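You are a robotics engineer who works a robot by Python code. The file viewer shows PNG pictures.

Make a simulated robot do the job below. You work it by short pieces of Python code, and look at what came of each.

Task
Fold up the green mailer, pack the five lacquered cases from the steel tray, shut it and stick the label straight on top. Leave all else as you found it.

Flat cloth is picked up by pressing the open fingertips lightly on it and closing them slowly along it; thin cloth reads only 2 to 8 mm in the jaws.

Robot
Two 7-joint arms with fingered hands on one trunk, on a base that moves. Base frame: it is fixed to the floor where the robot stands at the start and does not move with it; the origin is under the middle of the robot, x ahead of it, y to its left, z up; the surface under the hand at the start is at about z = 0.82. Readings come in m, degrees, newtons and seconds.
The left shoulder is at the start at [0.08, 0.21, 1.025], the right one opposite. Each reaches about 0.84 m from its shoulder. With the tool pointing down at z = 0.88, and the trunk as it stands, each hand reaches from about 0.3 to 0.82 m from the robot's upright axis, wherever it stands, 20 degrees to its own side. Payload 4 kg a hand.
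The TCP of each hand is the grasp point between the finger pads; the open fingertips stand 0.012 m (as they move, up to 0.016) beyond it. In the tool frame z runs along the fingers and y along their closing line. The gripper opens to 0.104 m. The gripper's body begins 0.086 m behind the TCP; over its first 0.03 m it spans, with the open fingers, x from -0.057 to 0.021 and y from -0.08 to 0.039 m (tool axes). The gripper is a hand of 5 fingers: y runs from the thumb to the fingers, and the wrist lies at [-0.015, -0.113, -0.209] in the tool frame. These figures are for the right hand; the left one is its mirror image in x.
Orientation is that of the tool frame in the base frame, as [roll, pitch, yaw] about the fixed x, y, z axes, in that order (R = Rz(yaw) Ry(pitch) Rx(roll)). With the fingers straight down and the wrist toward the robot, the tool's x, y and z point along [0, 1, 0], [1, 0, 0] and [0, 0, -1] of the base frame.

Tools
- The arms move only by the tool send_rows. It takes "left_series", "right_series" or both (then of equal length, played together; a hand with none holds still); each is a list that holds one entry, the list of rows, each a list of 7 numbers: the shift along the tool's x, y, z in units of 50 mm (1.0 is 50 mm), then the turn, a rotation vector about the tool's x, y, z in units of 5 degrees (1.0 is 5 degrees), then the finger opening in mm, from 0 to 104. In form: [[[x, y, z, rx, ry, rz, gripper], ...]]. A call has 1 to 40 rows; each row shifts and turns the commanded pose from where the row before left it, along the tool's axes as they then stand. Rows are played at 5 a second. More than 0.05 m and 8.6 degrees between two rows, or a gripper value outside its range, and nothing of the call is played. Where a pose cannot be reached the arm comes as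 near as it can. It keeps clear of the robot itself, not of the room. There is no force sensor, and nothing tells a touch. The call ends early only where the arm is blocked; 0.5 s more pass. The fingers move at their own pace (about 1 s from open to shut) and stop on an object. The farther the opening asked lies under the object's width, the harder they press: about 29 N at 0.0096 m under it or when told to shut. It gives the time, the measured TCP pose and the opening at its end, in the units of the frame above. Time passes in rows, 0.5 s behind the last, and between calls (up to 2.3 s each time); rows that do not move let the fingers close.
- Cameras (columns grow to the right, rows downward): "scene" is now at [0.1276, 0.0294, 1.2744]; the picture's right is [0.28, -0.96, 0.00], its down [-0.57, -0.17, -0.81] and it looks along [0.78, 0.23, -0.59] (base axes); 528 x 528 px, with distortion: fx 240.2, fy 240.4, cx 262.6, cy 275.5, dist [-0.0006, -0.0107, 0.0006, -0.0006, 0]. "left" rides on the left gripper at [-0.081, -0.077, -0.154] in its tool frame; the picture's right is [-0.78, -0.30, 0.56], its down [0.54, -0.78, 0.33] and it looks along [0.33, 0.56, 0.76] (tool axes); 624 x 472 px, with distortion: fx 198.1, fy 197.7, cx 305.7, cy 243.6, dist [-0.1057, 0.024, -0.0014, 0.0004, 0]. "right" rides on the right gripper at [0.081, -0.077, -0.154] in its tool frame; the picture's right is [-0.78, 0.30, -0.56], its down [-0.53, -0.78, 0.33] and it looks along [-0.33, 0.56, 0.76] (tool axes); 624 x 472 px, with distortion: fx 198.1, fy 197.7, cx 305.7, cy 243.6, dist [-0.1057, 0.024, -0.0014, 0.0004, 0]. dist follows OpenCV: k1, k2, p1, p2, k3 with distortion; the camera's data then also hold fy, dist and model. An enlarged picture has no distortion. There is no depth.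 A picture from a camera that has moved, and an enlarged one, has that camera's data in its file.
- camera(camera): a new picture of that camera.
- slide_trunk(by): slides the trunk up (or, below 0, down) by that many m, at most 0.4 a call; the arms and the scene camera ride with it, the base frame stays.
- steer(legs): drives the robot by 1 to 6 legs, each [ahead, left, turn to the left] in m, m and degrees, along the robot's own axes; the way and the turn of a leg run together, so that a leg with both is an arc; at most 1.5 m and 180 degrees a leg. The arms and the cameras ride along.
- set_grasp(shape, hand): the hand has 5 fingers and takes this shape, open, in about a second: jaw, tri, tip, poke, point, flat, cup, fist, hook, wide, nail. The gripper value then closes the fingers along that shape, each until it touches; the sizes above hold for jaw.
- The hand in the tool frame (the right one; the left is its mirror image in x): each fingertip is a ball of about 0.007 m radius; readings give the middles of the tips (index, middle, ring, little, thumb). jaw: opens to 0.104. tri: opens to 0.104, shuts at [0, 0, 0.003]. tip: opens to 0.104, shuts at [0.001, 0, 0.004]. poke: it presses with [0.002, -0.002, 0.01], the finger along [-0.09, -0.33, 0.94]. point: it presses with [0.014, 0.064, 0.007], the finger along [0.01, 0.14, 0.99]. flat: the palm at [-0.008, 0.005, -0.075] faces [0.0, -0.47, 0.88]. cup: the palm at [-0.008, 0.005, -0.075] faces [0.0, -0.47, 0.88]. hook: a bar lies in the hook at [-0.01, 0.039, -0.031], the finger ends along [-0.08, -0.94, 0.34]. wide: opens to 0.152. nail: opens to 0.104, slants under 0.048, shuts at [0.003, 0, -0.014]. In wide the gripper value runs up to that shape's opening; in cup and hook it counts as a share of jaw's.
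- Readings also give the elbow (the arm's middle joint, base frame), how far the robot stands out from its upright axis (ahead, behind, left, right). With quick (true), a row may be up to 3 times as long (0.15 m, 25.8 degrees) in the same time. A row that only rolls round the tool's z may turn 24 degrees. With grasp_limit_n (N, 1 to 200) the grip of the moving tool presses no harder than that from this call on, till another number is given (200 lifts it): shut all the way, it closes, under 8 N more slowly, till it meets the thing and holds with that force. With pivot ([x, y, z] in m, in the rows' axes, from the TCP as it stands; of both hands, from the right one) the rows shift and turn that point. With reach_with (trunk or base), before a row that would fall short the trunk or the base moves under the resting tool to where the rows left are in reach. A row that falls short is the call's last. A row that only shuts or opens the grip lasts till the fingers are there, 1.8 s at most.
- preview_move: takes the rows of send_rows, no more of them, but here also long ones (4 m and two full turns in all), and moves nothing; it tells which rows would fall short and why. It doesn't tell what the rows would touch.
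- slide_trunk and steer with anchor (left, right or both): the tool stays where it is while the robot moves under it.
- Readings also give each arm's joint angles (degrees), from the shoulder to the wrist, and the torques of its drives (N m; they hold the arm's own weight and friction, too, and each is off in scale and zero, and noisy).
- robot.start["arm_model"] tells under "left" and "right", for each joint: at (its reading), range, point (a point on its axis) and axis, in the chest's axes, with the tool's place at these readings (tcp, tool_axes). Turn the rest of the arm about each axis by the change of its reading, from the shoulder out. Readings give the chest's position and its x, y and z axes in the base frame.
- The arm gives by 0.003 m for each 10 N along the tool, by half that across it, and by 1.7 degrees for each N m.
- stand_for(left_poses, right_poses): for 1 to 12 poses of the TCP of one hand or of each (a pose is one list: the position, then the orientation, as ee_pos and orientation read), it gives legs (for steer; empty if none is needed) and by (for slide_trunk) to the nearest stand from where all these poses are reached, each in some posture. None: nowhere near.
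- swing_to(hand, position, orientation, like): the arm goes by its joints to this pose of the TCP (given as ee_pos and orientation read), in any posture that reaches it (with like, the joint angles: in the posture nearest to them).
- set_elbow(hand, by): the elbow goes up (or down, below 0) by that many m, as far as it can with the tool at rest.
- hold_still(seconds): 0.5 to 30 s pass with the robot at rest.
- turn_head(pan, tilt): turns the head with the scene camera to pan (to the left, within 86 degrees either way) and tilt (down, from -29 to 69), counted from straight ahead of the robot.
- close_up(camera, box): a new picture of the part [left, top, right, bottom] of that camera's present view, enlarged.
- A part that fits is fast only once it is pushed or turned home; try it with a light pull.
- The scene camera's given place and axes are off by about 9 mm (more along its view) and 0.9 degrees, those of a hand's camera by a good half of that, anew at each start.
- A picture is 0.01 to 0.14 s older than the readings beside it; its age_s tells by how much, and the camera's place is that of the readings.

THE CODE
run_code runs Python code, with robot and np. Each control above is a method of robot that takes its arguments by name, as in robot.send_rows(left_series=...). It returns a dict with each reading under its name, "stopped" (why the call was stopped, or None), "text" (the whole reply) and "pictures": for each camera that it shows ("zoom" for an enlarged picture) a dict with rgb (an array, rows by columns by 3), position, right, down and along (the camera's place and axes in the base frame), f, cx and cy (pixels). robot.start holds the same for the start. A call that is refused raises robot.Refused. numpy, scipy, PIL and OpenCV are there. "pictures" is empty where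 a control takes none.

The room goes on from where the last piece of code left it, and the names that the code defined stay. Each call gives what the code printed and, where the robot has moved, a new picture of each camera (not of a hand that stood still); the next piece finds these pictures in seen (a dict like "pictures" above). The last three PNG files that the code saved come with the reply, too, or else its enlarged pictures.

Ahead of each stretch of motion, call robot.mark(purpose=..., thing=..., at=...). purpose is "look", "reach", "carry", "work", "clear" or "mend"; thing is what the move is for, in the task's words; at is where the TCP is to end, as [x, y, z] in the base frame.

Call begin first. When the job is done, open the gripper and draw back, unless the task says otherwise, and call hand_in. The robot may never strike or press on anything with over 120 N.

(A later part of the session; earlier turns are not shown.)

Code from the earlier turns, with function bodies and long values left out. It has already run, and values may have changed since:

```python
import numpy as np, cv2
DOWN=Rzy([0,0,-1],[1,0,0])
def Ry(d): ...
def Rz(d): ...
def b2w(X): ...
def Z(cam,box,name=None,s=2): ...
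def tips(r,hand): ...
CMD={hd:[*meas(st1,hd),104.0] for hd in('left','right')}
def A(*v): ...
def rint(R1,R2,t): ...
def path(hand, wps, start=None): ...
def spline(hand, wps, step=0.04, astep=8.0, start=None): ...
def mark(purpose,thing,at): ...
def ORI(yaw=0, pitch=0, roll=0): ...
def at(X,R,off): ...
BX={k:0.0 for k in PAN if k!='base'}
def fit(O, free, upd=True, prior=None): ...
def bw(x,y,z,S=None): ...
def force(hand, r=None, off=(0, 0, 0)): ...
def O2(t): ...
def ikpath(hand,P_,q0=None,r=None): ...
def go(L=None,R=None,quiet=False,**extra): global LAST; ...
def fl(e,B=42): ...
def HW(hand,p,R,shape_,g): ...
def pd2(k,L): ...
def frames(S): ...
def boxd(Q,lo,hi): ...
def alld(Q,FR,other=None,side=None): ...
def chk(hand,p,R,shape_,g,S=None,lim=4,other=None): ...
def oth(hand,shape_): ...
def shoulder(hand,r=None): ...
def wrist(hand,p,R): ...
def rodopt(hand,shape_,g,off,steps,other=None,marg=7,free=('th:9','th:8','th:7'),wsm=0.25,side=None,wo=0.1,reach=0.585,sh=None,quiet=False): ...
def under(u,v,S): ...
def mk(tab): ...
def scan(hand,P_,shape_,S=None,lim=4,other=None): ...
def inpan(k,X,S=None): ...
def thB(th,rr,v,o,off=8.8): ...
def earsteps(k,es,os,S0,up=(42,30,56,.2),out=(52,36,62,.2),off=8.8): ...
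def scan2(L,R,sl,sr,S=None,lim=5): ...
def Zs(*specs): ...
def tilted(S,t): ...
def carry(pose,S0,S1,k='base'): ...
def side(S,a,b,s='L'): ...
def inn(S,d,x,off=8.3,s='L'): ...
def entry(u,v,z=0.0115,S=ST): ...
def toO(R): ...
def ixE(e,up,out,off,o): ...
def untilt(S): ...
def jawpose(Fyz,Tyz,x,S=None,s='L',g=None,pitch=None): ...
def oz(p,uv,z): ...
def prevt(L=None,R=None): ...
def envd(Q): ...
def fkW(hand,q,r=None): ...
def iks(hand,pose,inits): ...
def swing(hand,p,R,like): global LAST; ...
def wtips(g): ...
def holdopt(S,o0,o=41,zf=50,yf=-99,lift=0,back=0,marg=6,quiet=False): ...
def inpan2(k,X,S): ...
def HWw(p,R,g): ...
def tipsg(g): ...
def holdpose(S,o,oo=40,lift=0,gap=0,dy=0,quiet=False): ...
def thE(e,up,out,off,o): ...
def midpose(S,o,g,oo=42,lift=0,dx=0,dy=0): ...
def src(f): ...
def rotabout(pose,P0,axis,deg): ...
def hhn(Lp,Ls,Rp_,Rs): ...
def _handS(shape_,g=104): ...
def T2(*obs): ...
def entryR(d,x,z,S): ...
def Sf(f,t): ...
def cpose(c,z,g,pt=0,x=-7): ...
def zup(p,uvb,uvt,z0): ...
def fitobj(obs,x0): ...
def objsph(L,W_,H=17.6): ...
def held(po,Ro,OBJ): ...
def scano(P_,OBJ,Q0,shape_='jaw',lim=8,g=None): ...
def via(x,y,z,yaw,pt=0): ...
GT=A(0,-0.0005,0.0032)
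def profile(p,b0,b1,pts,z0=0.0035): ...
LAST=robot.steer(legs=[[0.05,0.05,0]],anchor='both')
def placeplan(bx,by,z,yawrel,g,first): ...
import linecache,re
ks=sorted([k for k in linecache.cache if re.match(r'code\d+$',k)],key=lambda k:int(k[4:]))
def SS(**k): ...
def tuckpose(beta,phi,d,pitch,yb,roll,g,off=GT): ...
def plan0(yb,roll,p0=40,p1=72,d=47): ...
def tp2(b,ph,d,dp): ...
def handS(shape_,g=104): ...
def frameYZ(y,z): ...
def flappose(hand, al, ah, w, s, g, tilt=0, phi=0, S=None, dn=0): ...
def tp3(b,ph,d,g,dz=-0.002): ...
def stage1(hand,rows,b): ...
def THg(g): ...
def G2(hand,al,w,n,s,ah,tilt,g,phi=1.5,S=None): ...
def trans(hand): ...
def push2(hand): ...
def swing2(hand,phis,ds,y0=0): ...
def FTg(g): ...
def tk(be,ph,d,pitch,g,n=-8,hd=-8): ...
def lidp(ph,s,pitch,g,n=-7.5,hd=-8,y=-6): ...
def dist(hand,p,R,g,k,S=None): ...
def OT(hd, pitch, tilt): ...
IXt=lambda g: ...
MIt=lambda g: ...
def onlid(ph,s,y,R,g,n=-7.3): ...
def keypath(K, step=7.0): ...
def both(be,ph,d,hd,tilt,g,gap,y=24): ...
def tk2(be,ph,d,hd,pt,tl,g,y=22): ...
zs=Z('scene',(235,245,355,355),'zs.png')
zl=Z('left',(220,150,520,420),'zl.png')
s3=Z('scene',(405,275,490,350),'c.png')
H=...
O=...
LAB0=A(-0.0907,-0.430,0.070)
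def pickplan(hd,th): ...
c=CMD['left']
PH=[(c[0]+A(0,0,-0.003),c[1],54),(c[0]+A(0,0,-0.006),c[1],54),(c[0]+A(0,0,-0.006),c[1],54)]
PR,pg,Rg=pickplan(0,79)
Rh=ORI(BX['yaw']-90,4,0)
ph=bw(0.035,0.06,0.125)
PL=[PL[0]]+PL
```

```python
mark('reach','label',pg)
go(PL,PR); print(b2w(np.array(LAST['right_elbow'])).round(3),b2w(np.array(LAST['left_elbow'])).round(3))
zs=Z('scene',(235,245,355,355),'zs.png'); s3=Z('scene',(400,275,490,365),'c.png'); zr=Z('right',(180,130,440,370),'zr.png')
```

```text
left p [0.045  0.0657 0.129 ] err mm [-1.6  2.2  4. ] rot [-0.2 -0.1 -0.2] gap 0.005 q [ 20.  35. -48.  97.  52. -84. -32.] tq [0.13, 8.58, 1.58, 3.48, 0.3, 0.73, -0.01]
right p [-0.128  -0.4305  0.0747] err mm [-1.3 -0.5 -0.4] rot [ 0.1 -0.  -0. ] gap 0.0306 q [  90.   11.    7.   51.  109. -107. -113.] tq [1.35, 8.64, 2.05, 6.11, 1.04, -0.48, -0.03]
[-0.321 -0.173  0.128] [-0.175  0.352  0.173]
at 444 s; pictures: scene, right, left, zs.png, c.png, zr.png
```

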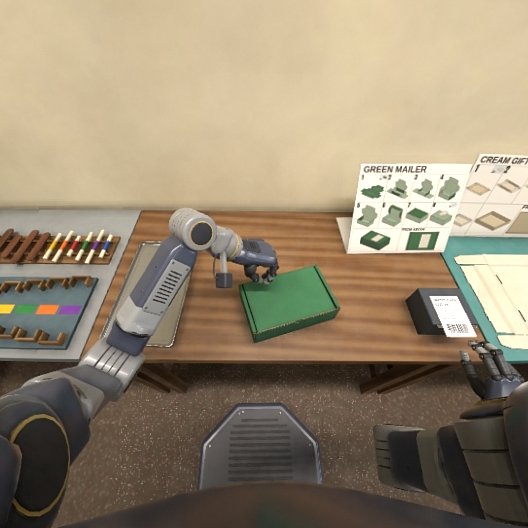

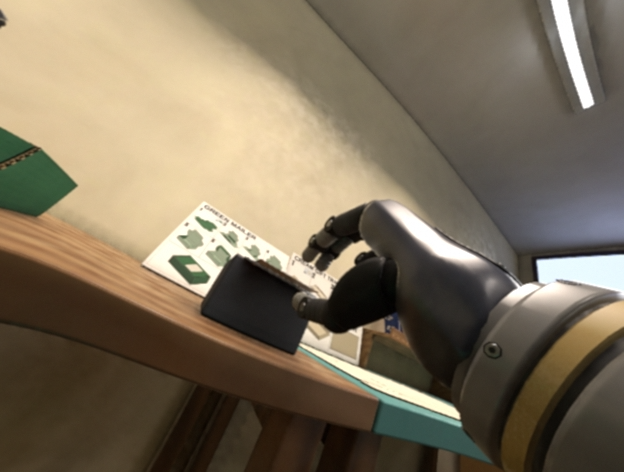

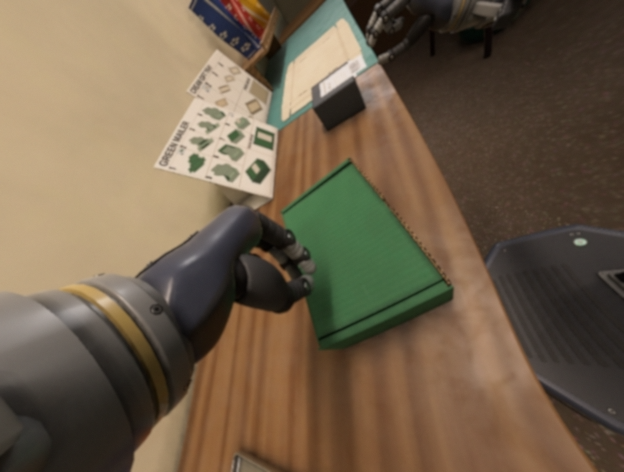

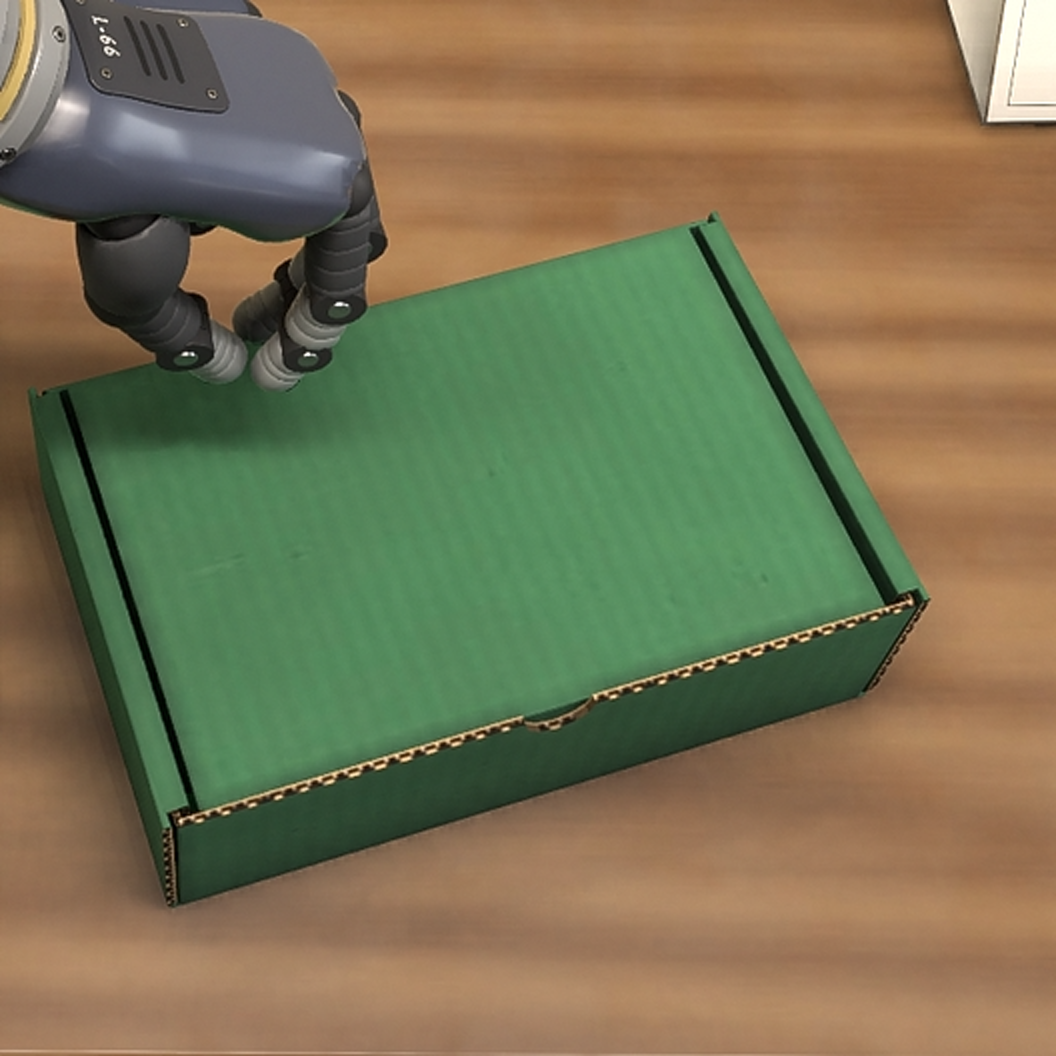

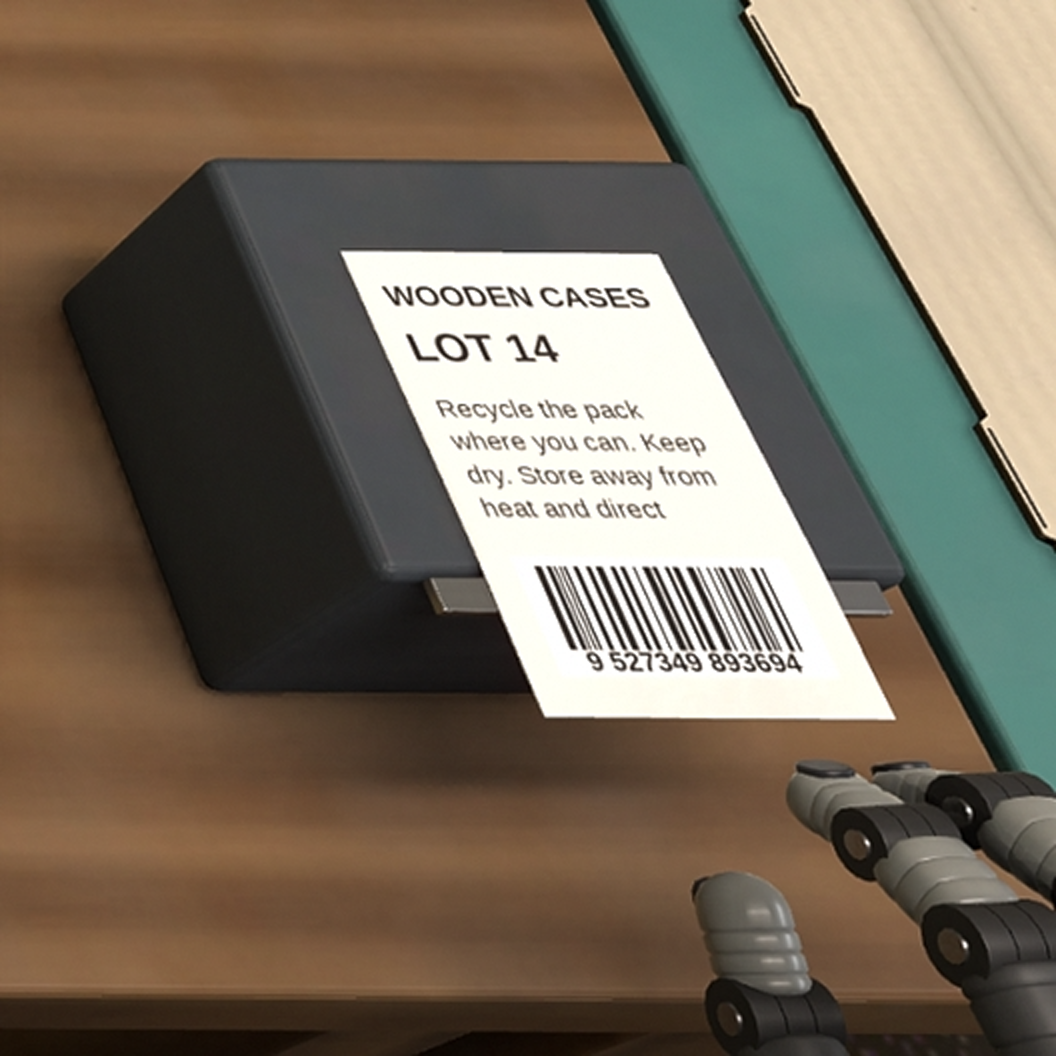

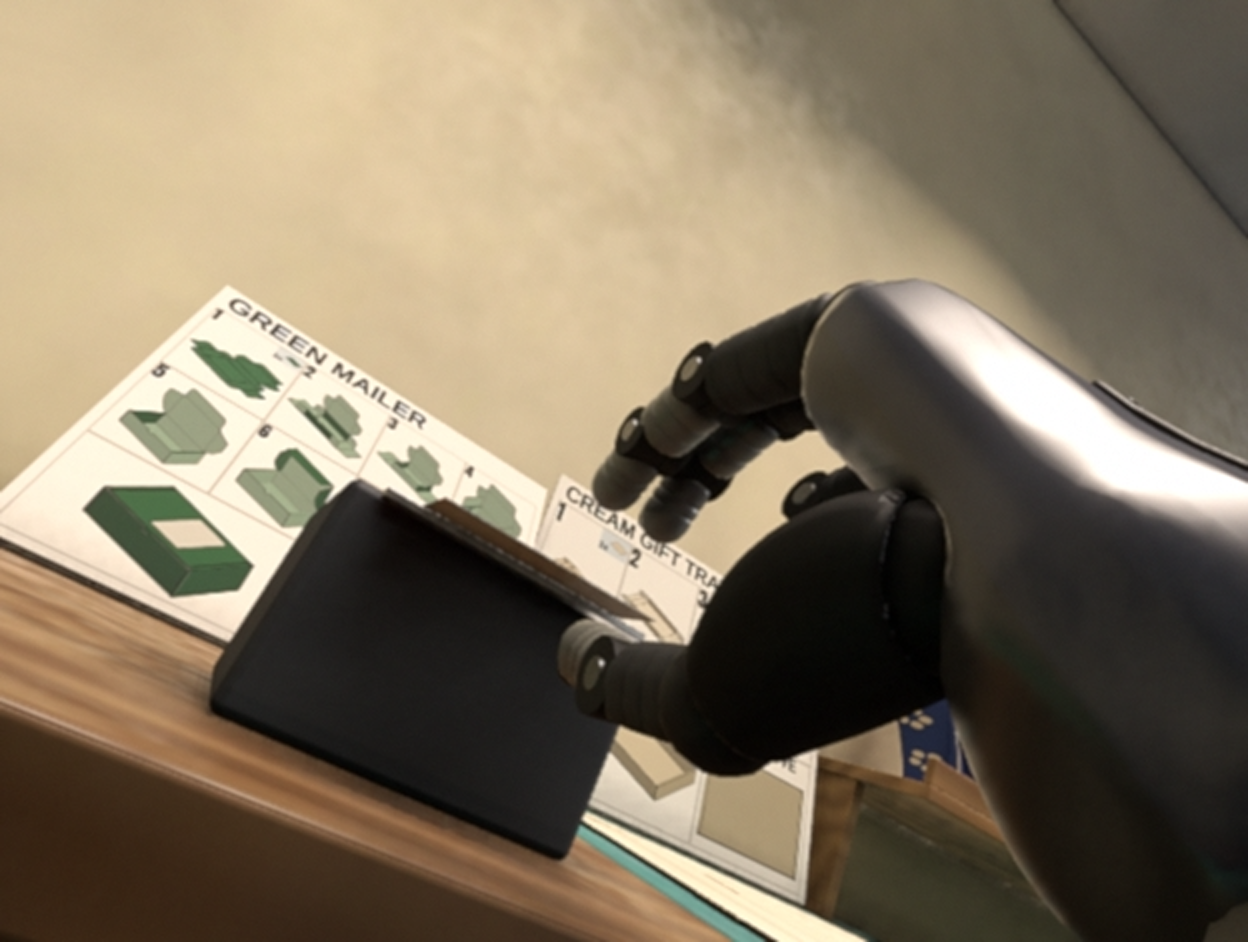

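```python
zr=Z('right',(250,235,340,315),'zr.png'); zl=Z('left',(320,35,410,115),'zl.png')
```

```text
at 444 s; pictures: zr.png, zl.png
```

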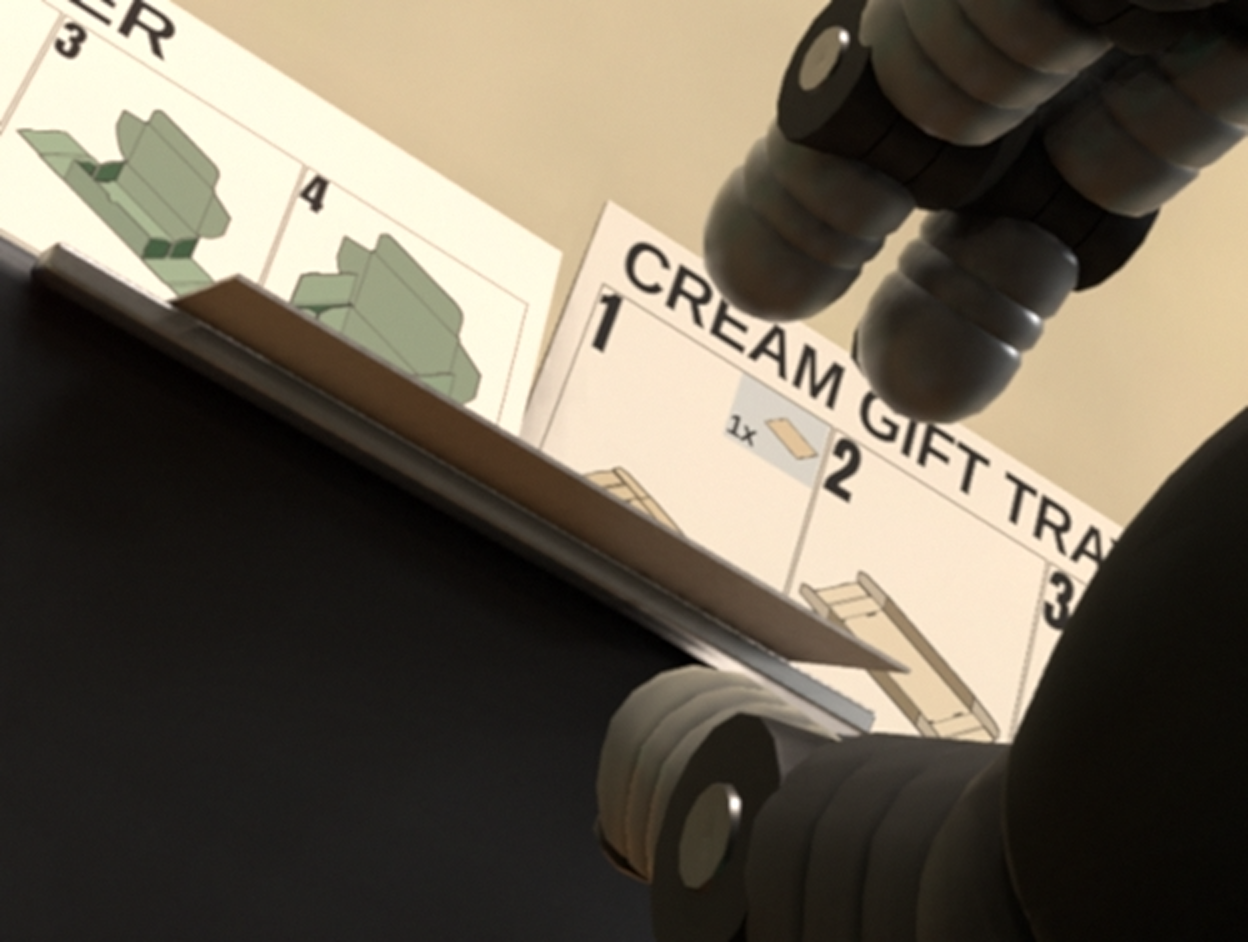

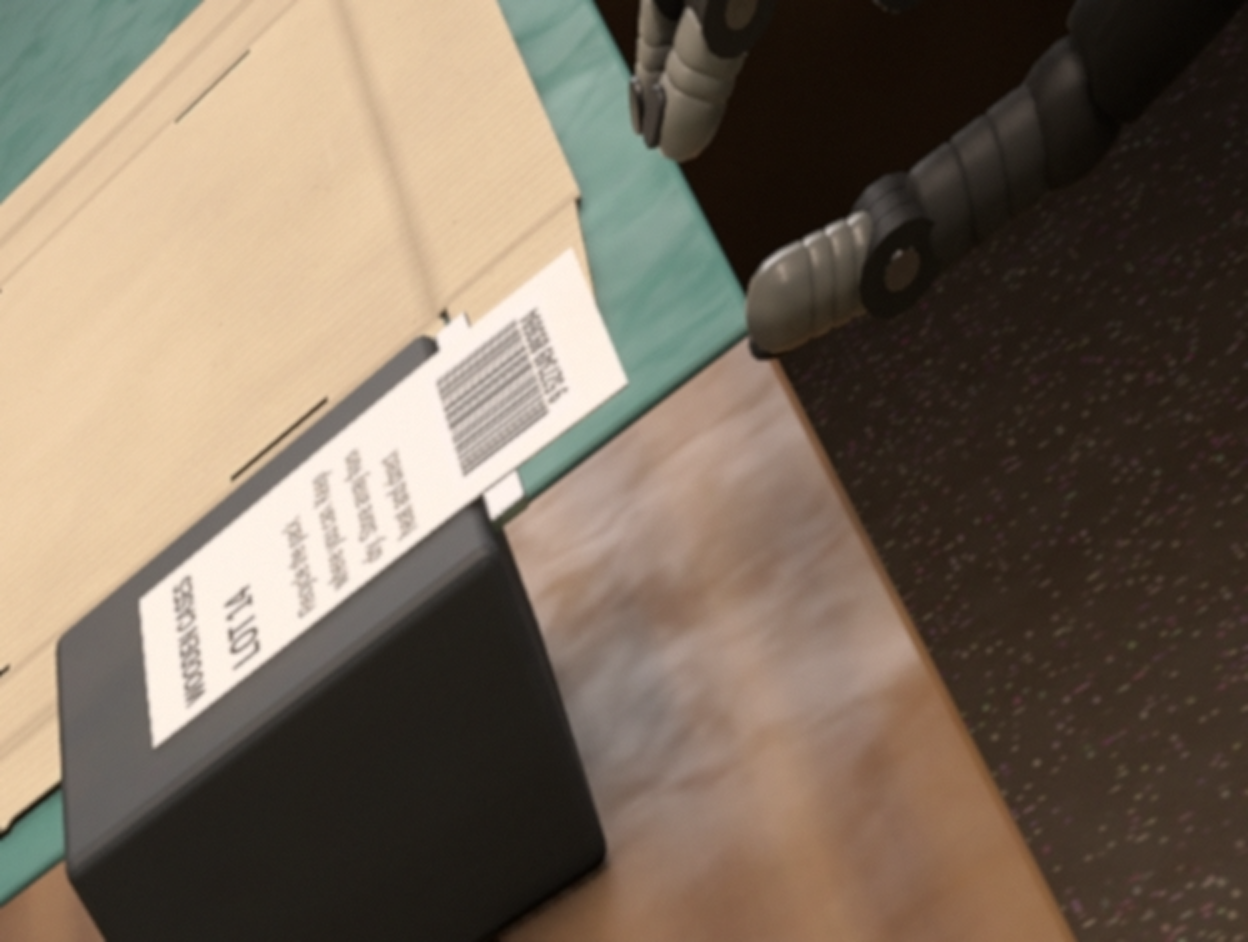

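```python
nl=T2((s3,(544,716)),(zr,(240,275))); nr=T2((s3,(896,719)),(zr,(910,671))); print(nl,nr)
print(T2((zl,(628,382)),(zr,(240,275))),T2((zl,(571,249)),(zr,(910,671))))
z=(nl[0][2]+nr[0][2])/2
C=[oz(s3,u,z) for u in[(544,716),(896,719),(659,254),(341,251)]]; print(np.round(C,4),[np.linalg.norm(C[i]-C[(i+1)%4]).round(4) for i in range(4)],np.degrees(np.arctan2(*(C[3]-C[0])[[1,0]])),np.degrees(np.arctan2(*(C[2]-C[1])[[1,0]])))
print('bar',oz(s3,(445,612),z-0.002),oz(s3,(892,614),z-0.002), tips(LAST,'right')[[0,1,4]].round(4))
```

```text
(array([-0.0908, -0.3874,  0.0753]), array([0.4, 0.4])) (array([-0.0925, -0.4639,  0.0752]), array([0.3, 0.3]))
(array([-0.0923, -0.3876,  0.0757]), array([0.5, 0.5])) (array([-0.0936, -0.4638,  0.0755]), array([0.4, 0.4]))
[[-0.0907 -0.3871  0.0753]
 [-0.0924 -0.4635  0.0753]
 [ 0.022  -0.4671  0.0753]
 [ 0.0237 -0.3905  0.0753]] [np.float64(0.0764), np.float64(0.1145), np.float64(0.0766), np.float64(0.1145)] -1.7382903322963046 -1.8181997130739664
bar [-0.0662 -0.3775  0.0733] [-0.068  -0.4772  0.0733] [[-0.1215 -0.4236  0.096 ]
 [-0.1202 -0.4397  0.0956]
 [-0.1291 -0.4307  0.0525]]
at 444 s; pictures: none, as the robot has not moved
```

```python
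LABC=A(-0.0922,-0.4255,0.0754); Rlab=Rz(-1.8)
Rg=Rlab@Ry(-81)@DOWN; pg=at(LABC+Rlab@A(0.0115,0,0),Rg,GT)+A(0.001,0.0003,0.0003)
PR=path('right',[(pg-A(0.016,0,0),Rg,28,0.018),(pg,Rg,24,0.009)])+[(pg,Rg,16),(pg,Rg,9),(pg,Rg,0),(pg,Rg,0),(pg,Rg,0)]
print(len(PR),prevt(None,PR))
mark('reach','label',pg)
go(None,PR,grasp_limit_n=9); print(force('right'),tips(LAST,'right')[[0,1,4]].round(4))
s3=Z('scene',(400,275,490,365),'c.png'); zr=Z('right',(230,200,370,330),'zr.png'); zl=Z('left',(320,35,410,115),'zl.png')
```

```text
9 every row is in reach
right p [-0.0844 -0.425   0.0753] err mm [-1.6  0.5 -1.4] rot [ 0.2 -0.   0.2] gap 0.001 q [  82.    9.    5.   52.  116. -100. -118.] tq [1.25, 7.87, 1.84, 4.4, 0.58, -0.55, -0.05]
[-0.1 -0.4 -3. ] [[-0.0793 -0.4161  0.0807]
 [-0.0803 -0.434   0.0802]
 [-0.0838 -0.4261  0.0693]]
at 448 s; pictures: scene, right, c.png, zr.png, zl.png
```

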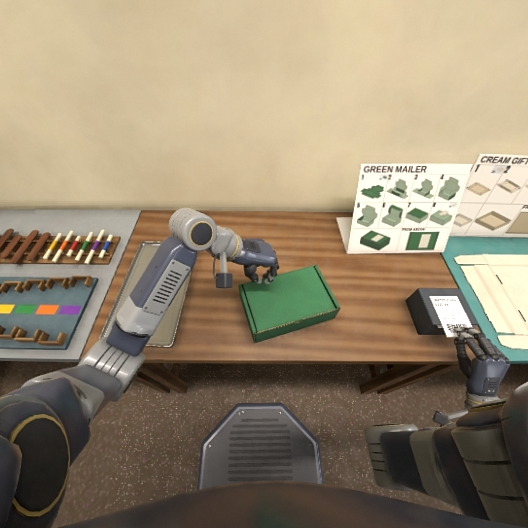

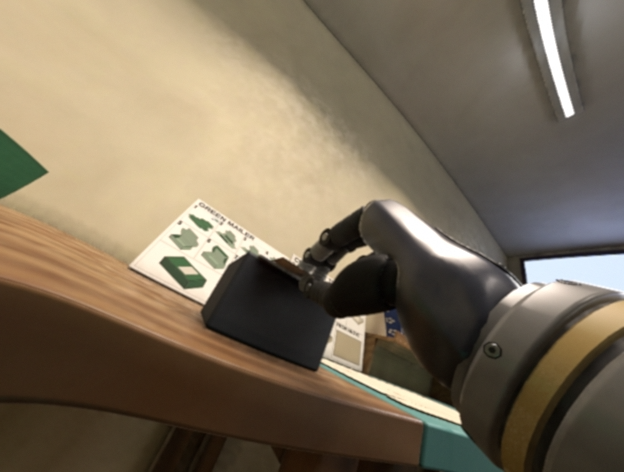

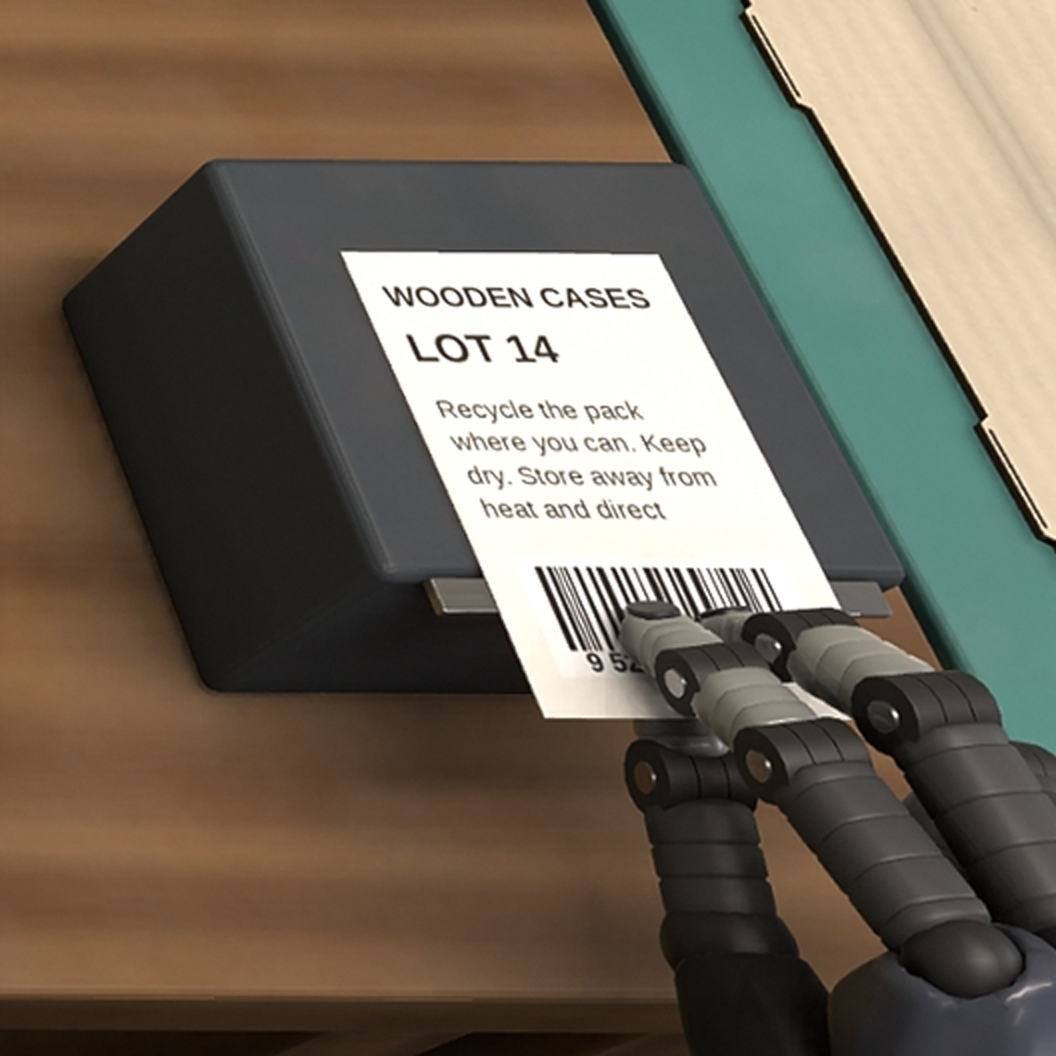

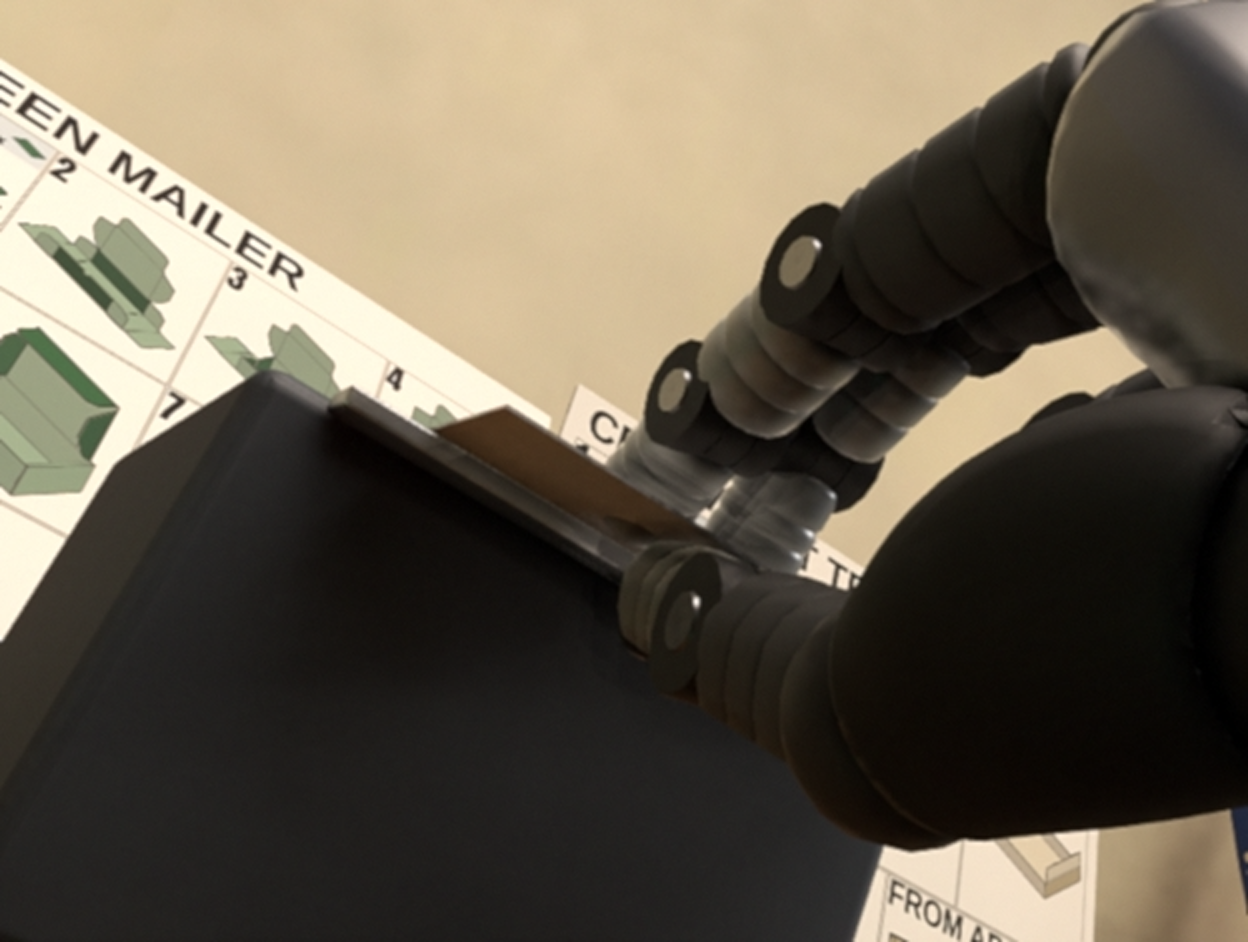

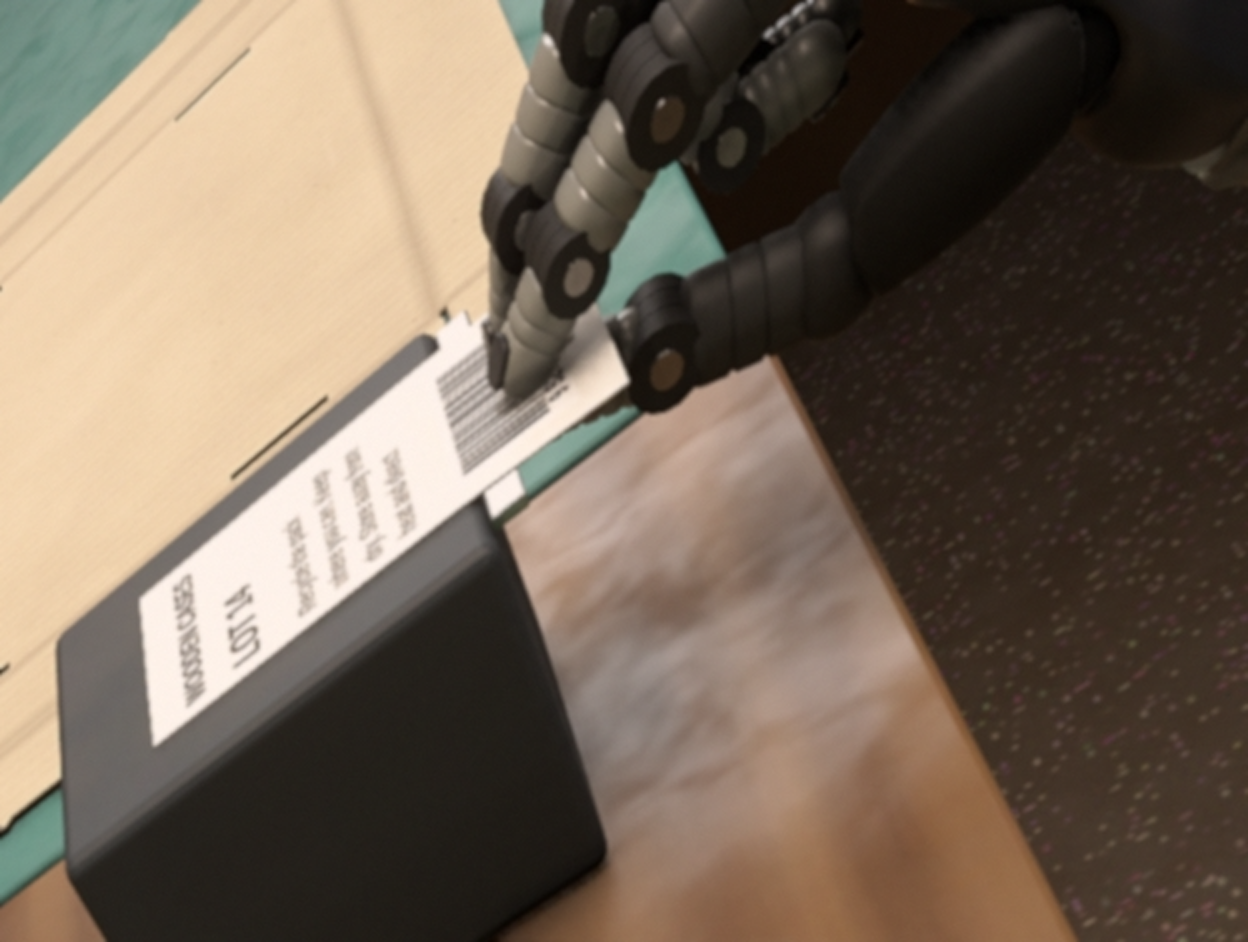

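```python
PR=[(pg+A(dx,0,dz),Rg,0) for dx,dz in[(0,0.003),(0,0.007),(0,0.012),(0,0.02),(-0.001,0.032)]]
mark('carry','label',bw(-0.046,-0.02,0.1))
go(None,PR); print(force('right'),tips(LAST,'right')[[0,1,4]].round(4))
s3=Z('scene',(400,265,500,365),'c.png'); zr=Z('right',(230,200,370,330),'zr.png'); zl=Z('left',(300,20,410,120),'zl.png')
```

```text
right p [-0.0844 -0.424   0.1064] err mm [-0.6  1.4 -2.3] rot [0.2 0.1 0.2] gap 0.001 q [  82.    6.    6.   62.  117.  -97. -112.] tq [0.7, 7.59, 2.29, 6.1, 1.21, -0.55, 0.0]
[ 0.2 -0.6  0. ] [[-0.0795 -0.4153  0.1107]
 [-0.0802 -0.4331  0.1113]
 [-0.0837 -0.4251  0.1004]]
at 449 s; pictures: scene, right, c.png, zr.png, zl.png
```

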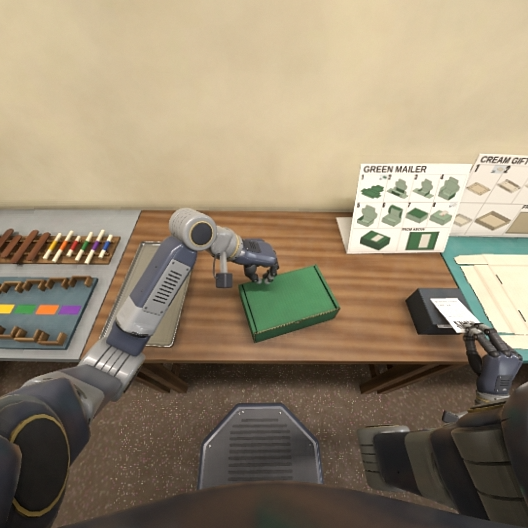

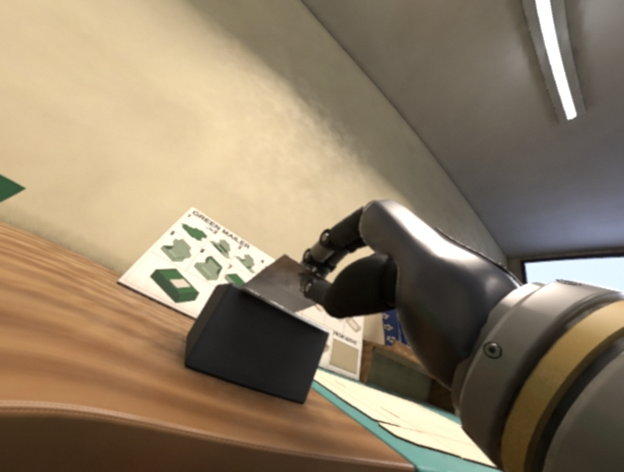

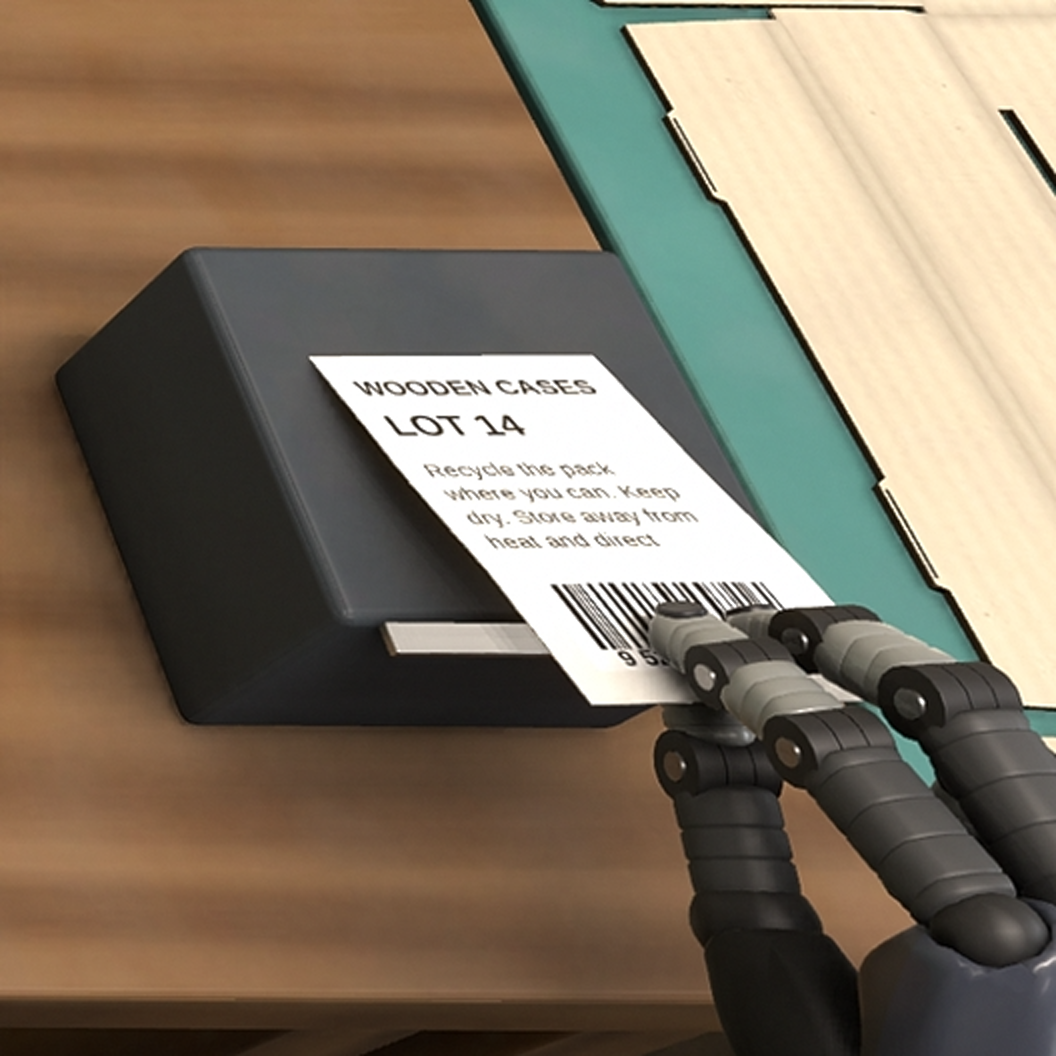

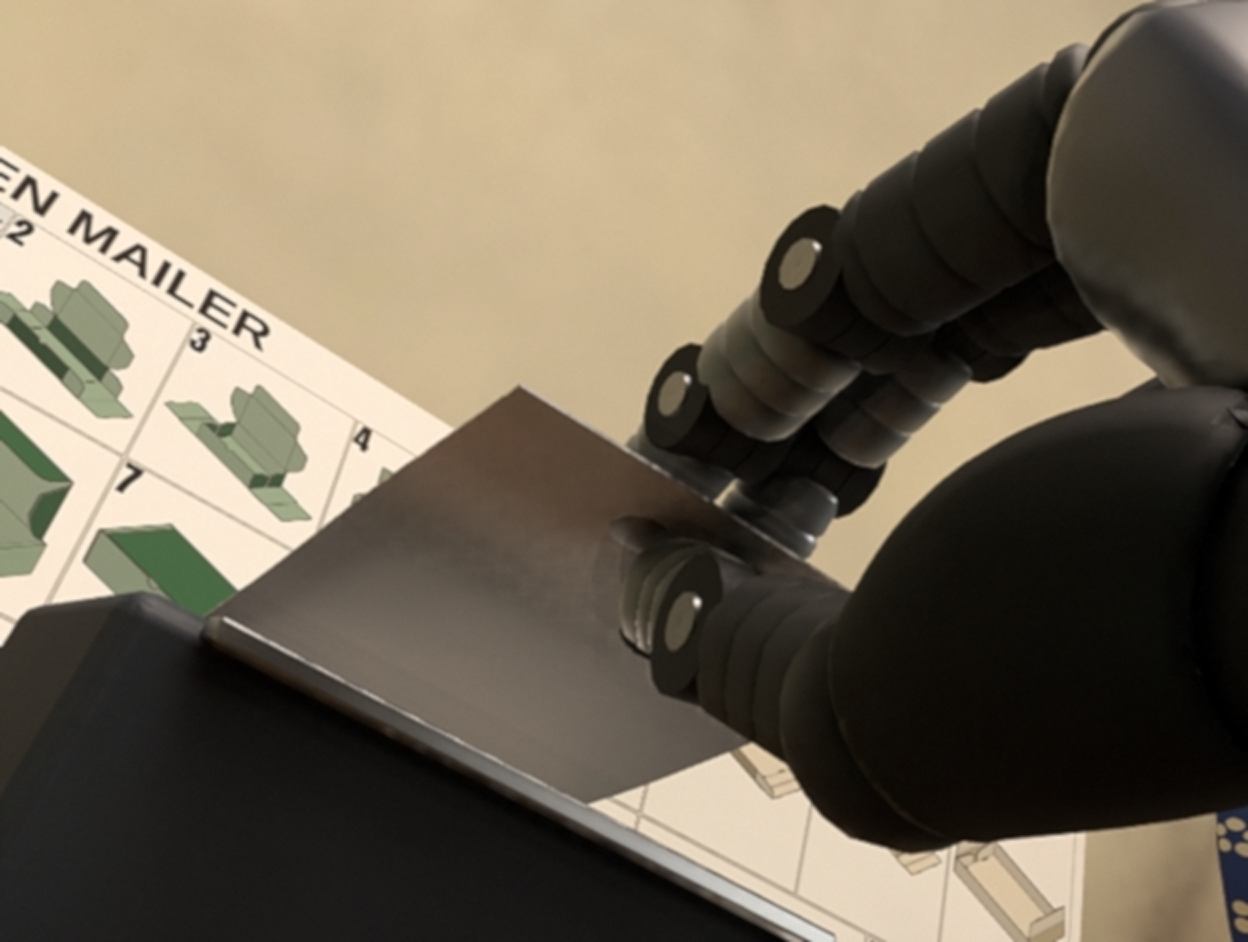

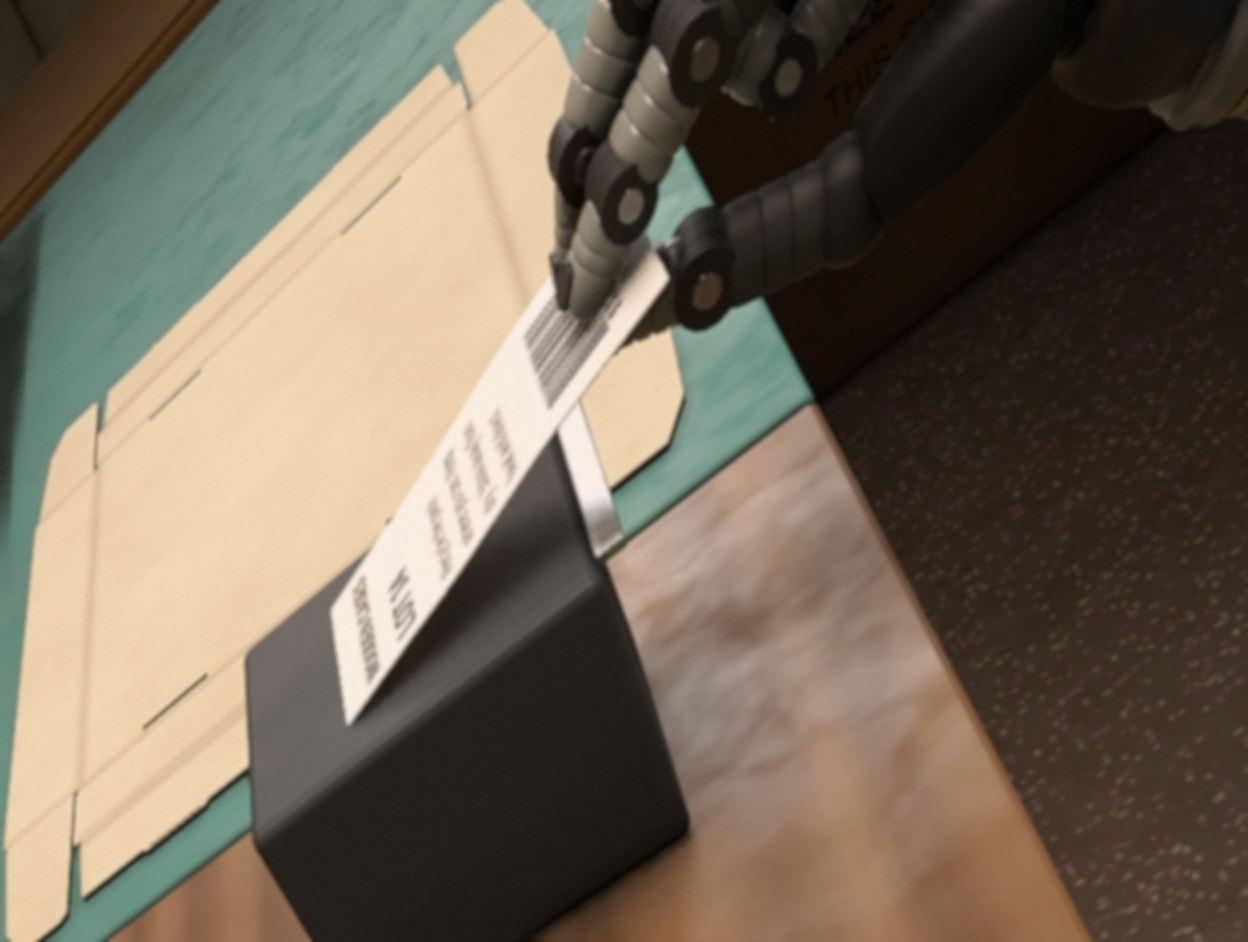

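```python
PR=spline('right',[(pg+A(-0.002,0.003,0.052),Rg,0),(pg+A(0.005,0.035,0.075),Rg,0),(pg+A(0.015,0.10,0.082),Rz(4)@Rg,0)],step=0.025)
print(len(PR),prevt(None,PR)); go(None,PR); print(tips(LAST,'right')[[0,1,4]].round(4))
s3=Z('scene',(360,255,480,365),'c.png'); zr=Z('right',(230,200,370,330),'zr.png'); zl=Z('left',(280,20,420,140),'zl.png')
```

```text
6 every row is in reach
right p [-0.0696 -0.3261  0.1583] err mm [-1.8 -0.6 -0.4] rot [ 0.3 -0.2  0.2] gap 0.001 q [  77.  -12.    3.   87.  120.  -91. -106.] tq [0.53, 4.48, 1.75, 5.63, 1.0, -0.44, -0.01]
[[-0.0653 -0.317   0.1626]
 [-0.0648 -0.3348  0.1632]
 [-0.0688 -0.3271  0.1523]]
at 451 s; pictures: scene, right, c.png, zr.png, zl.png
```

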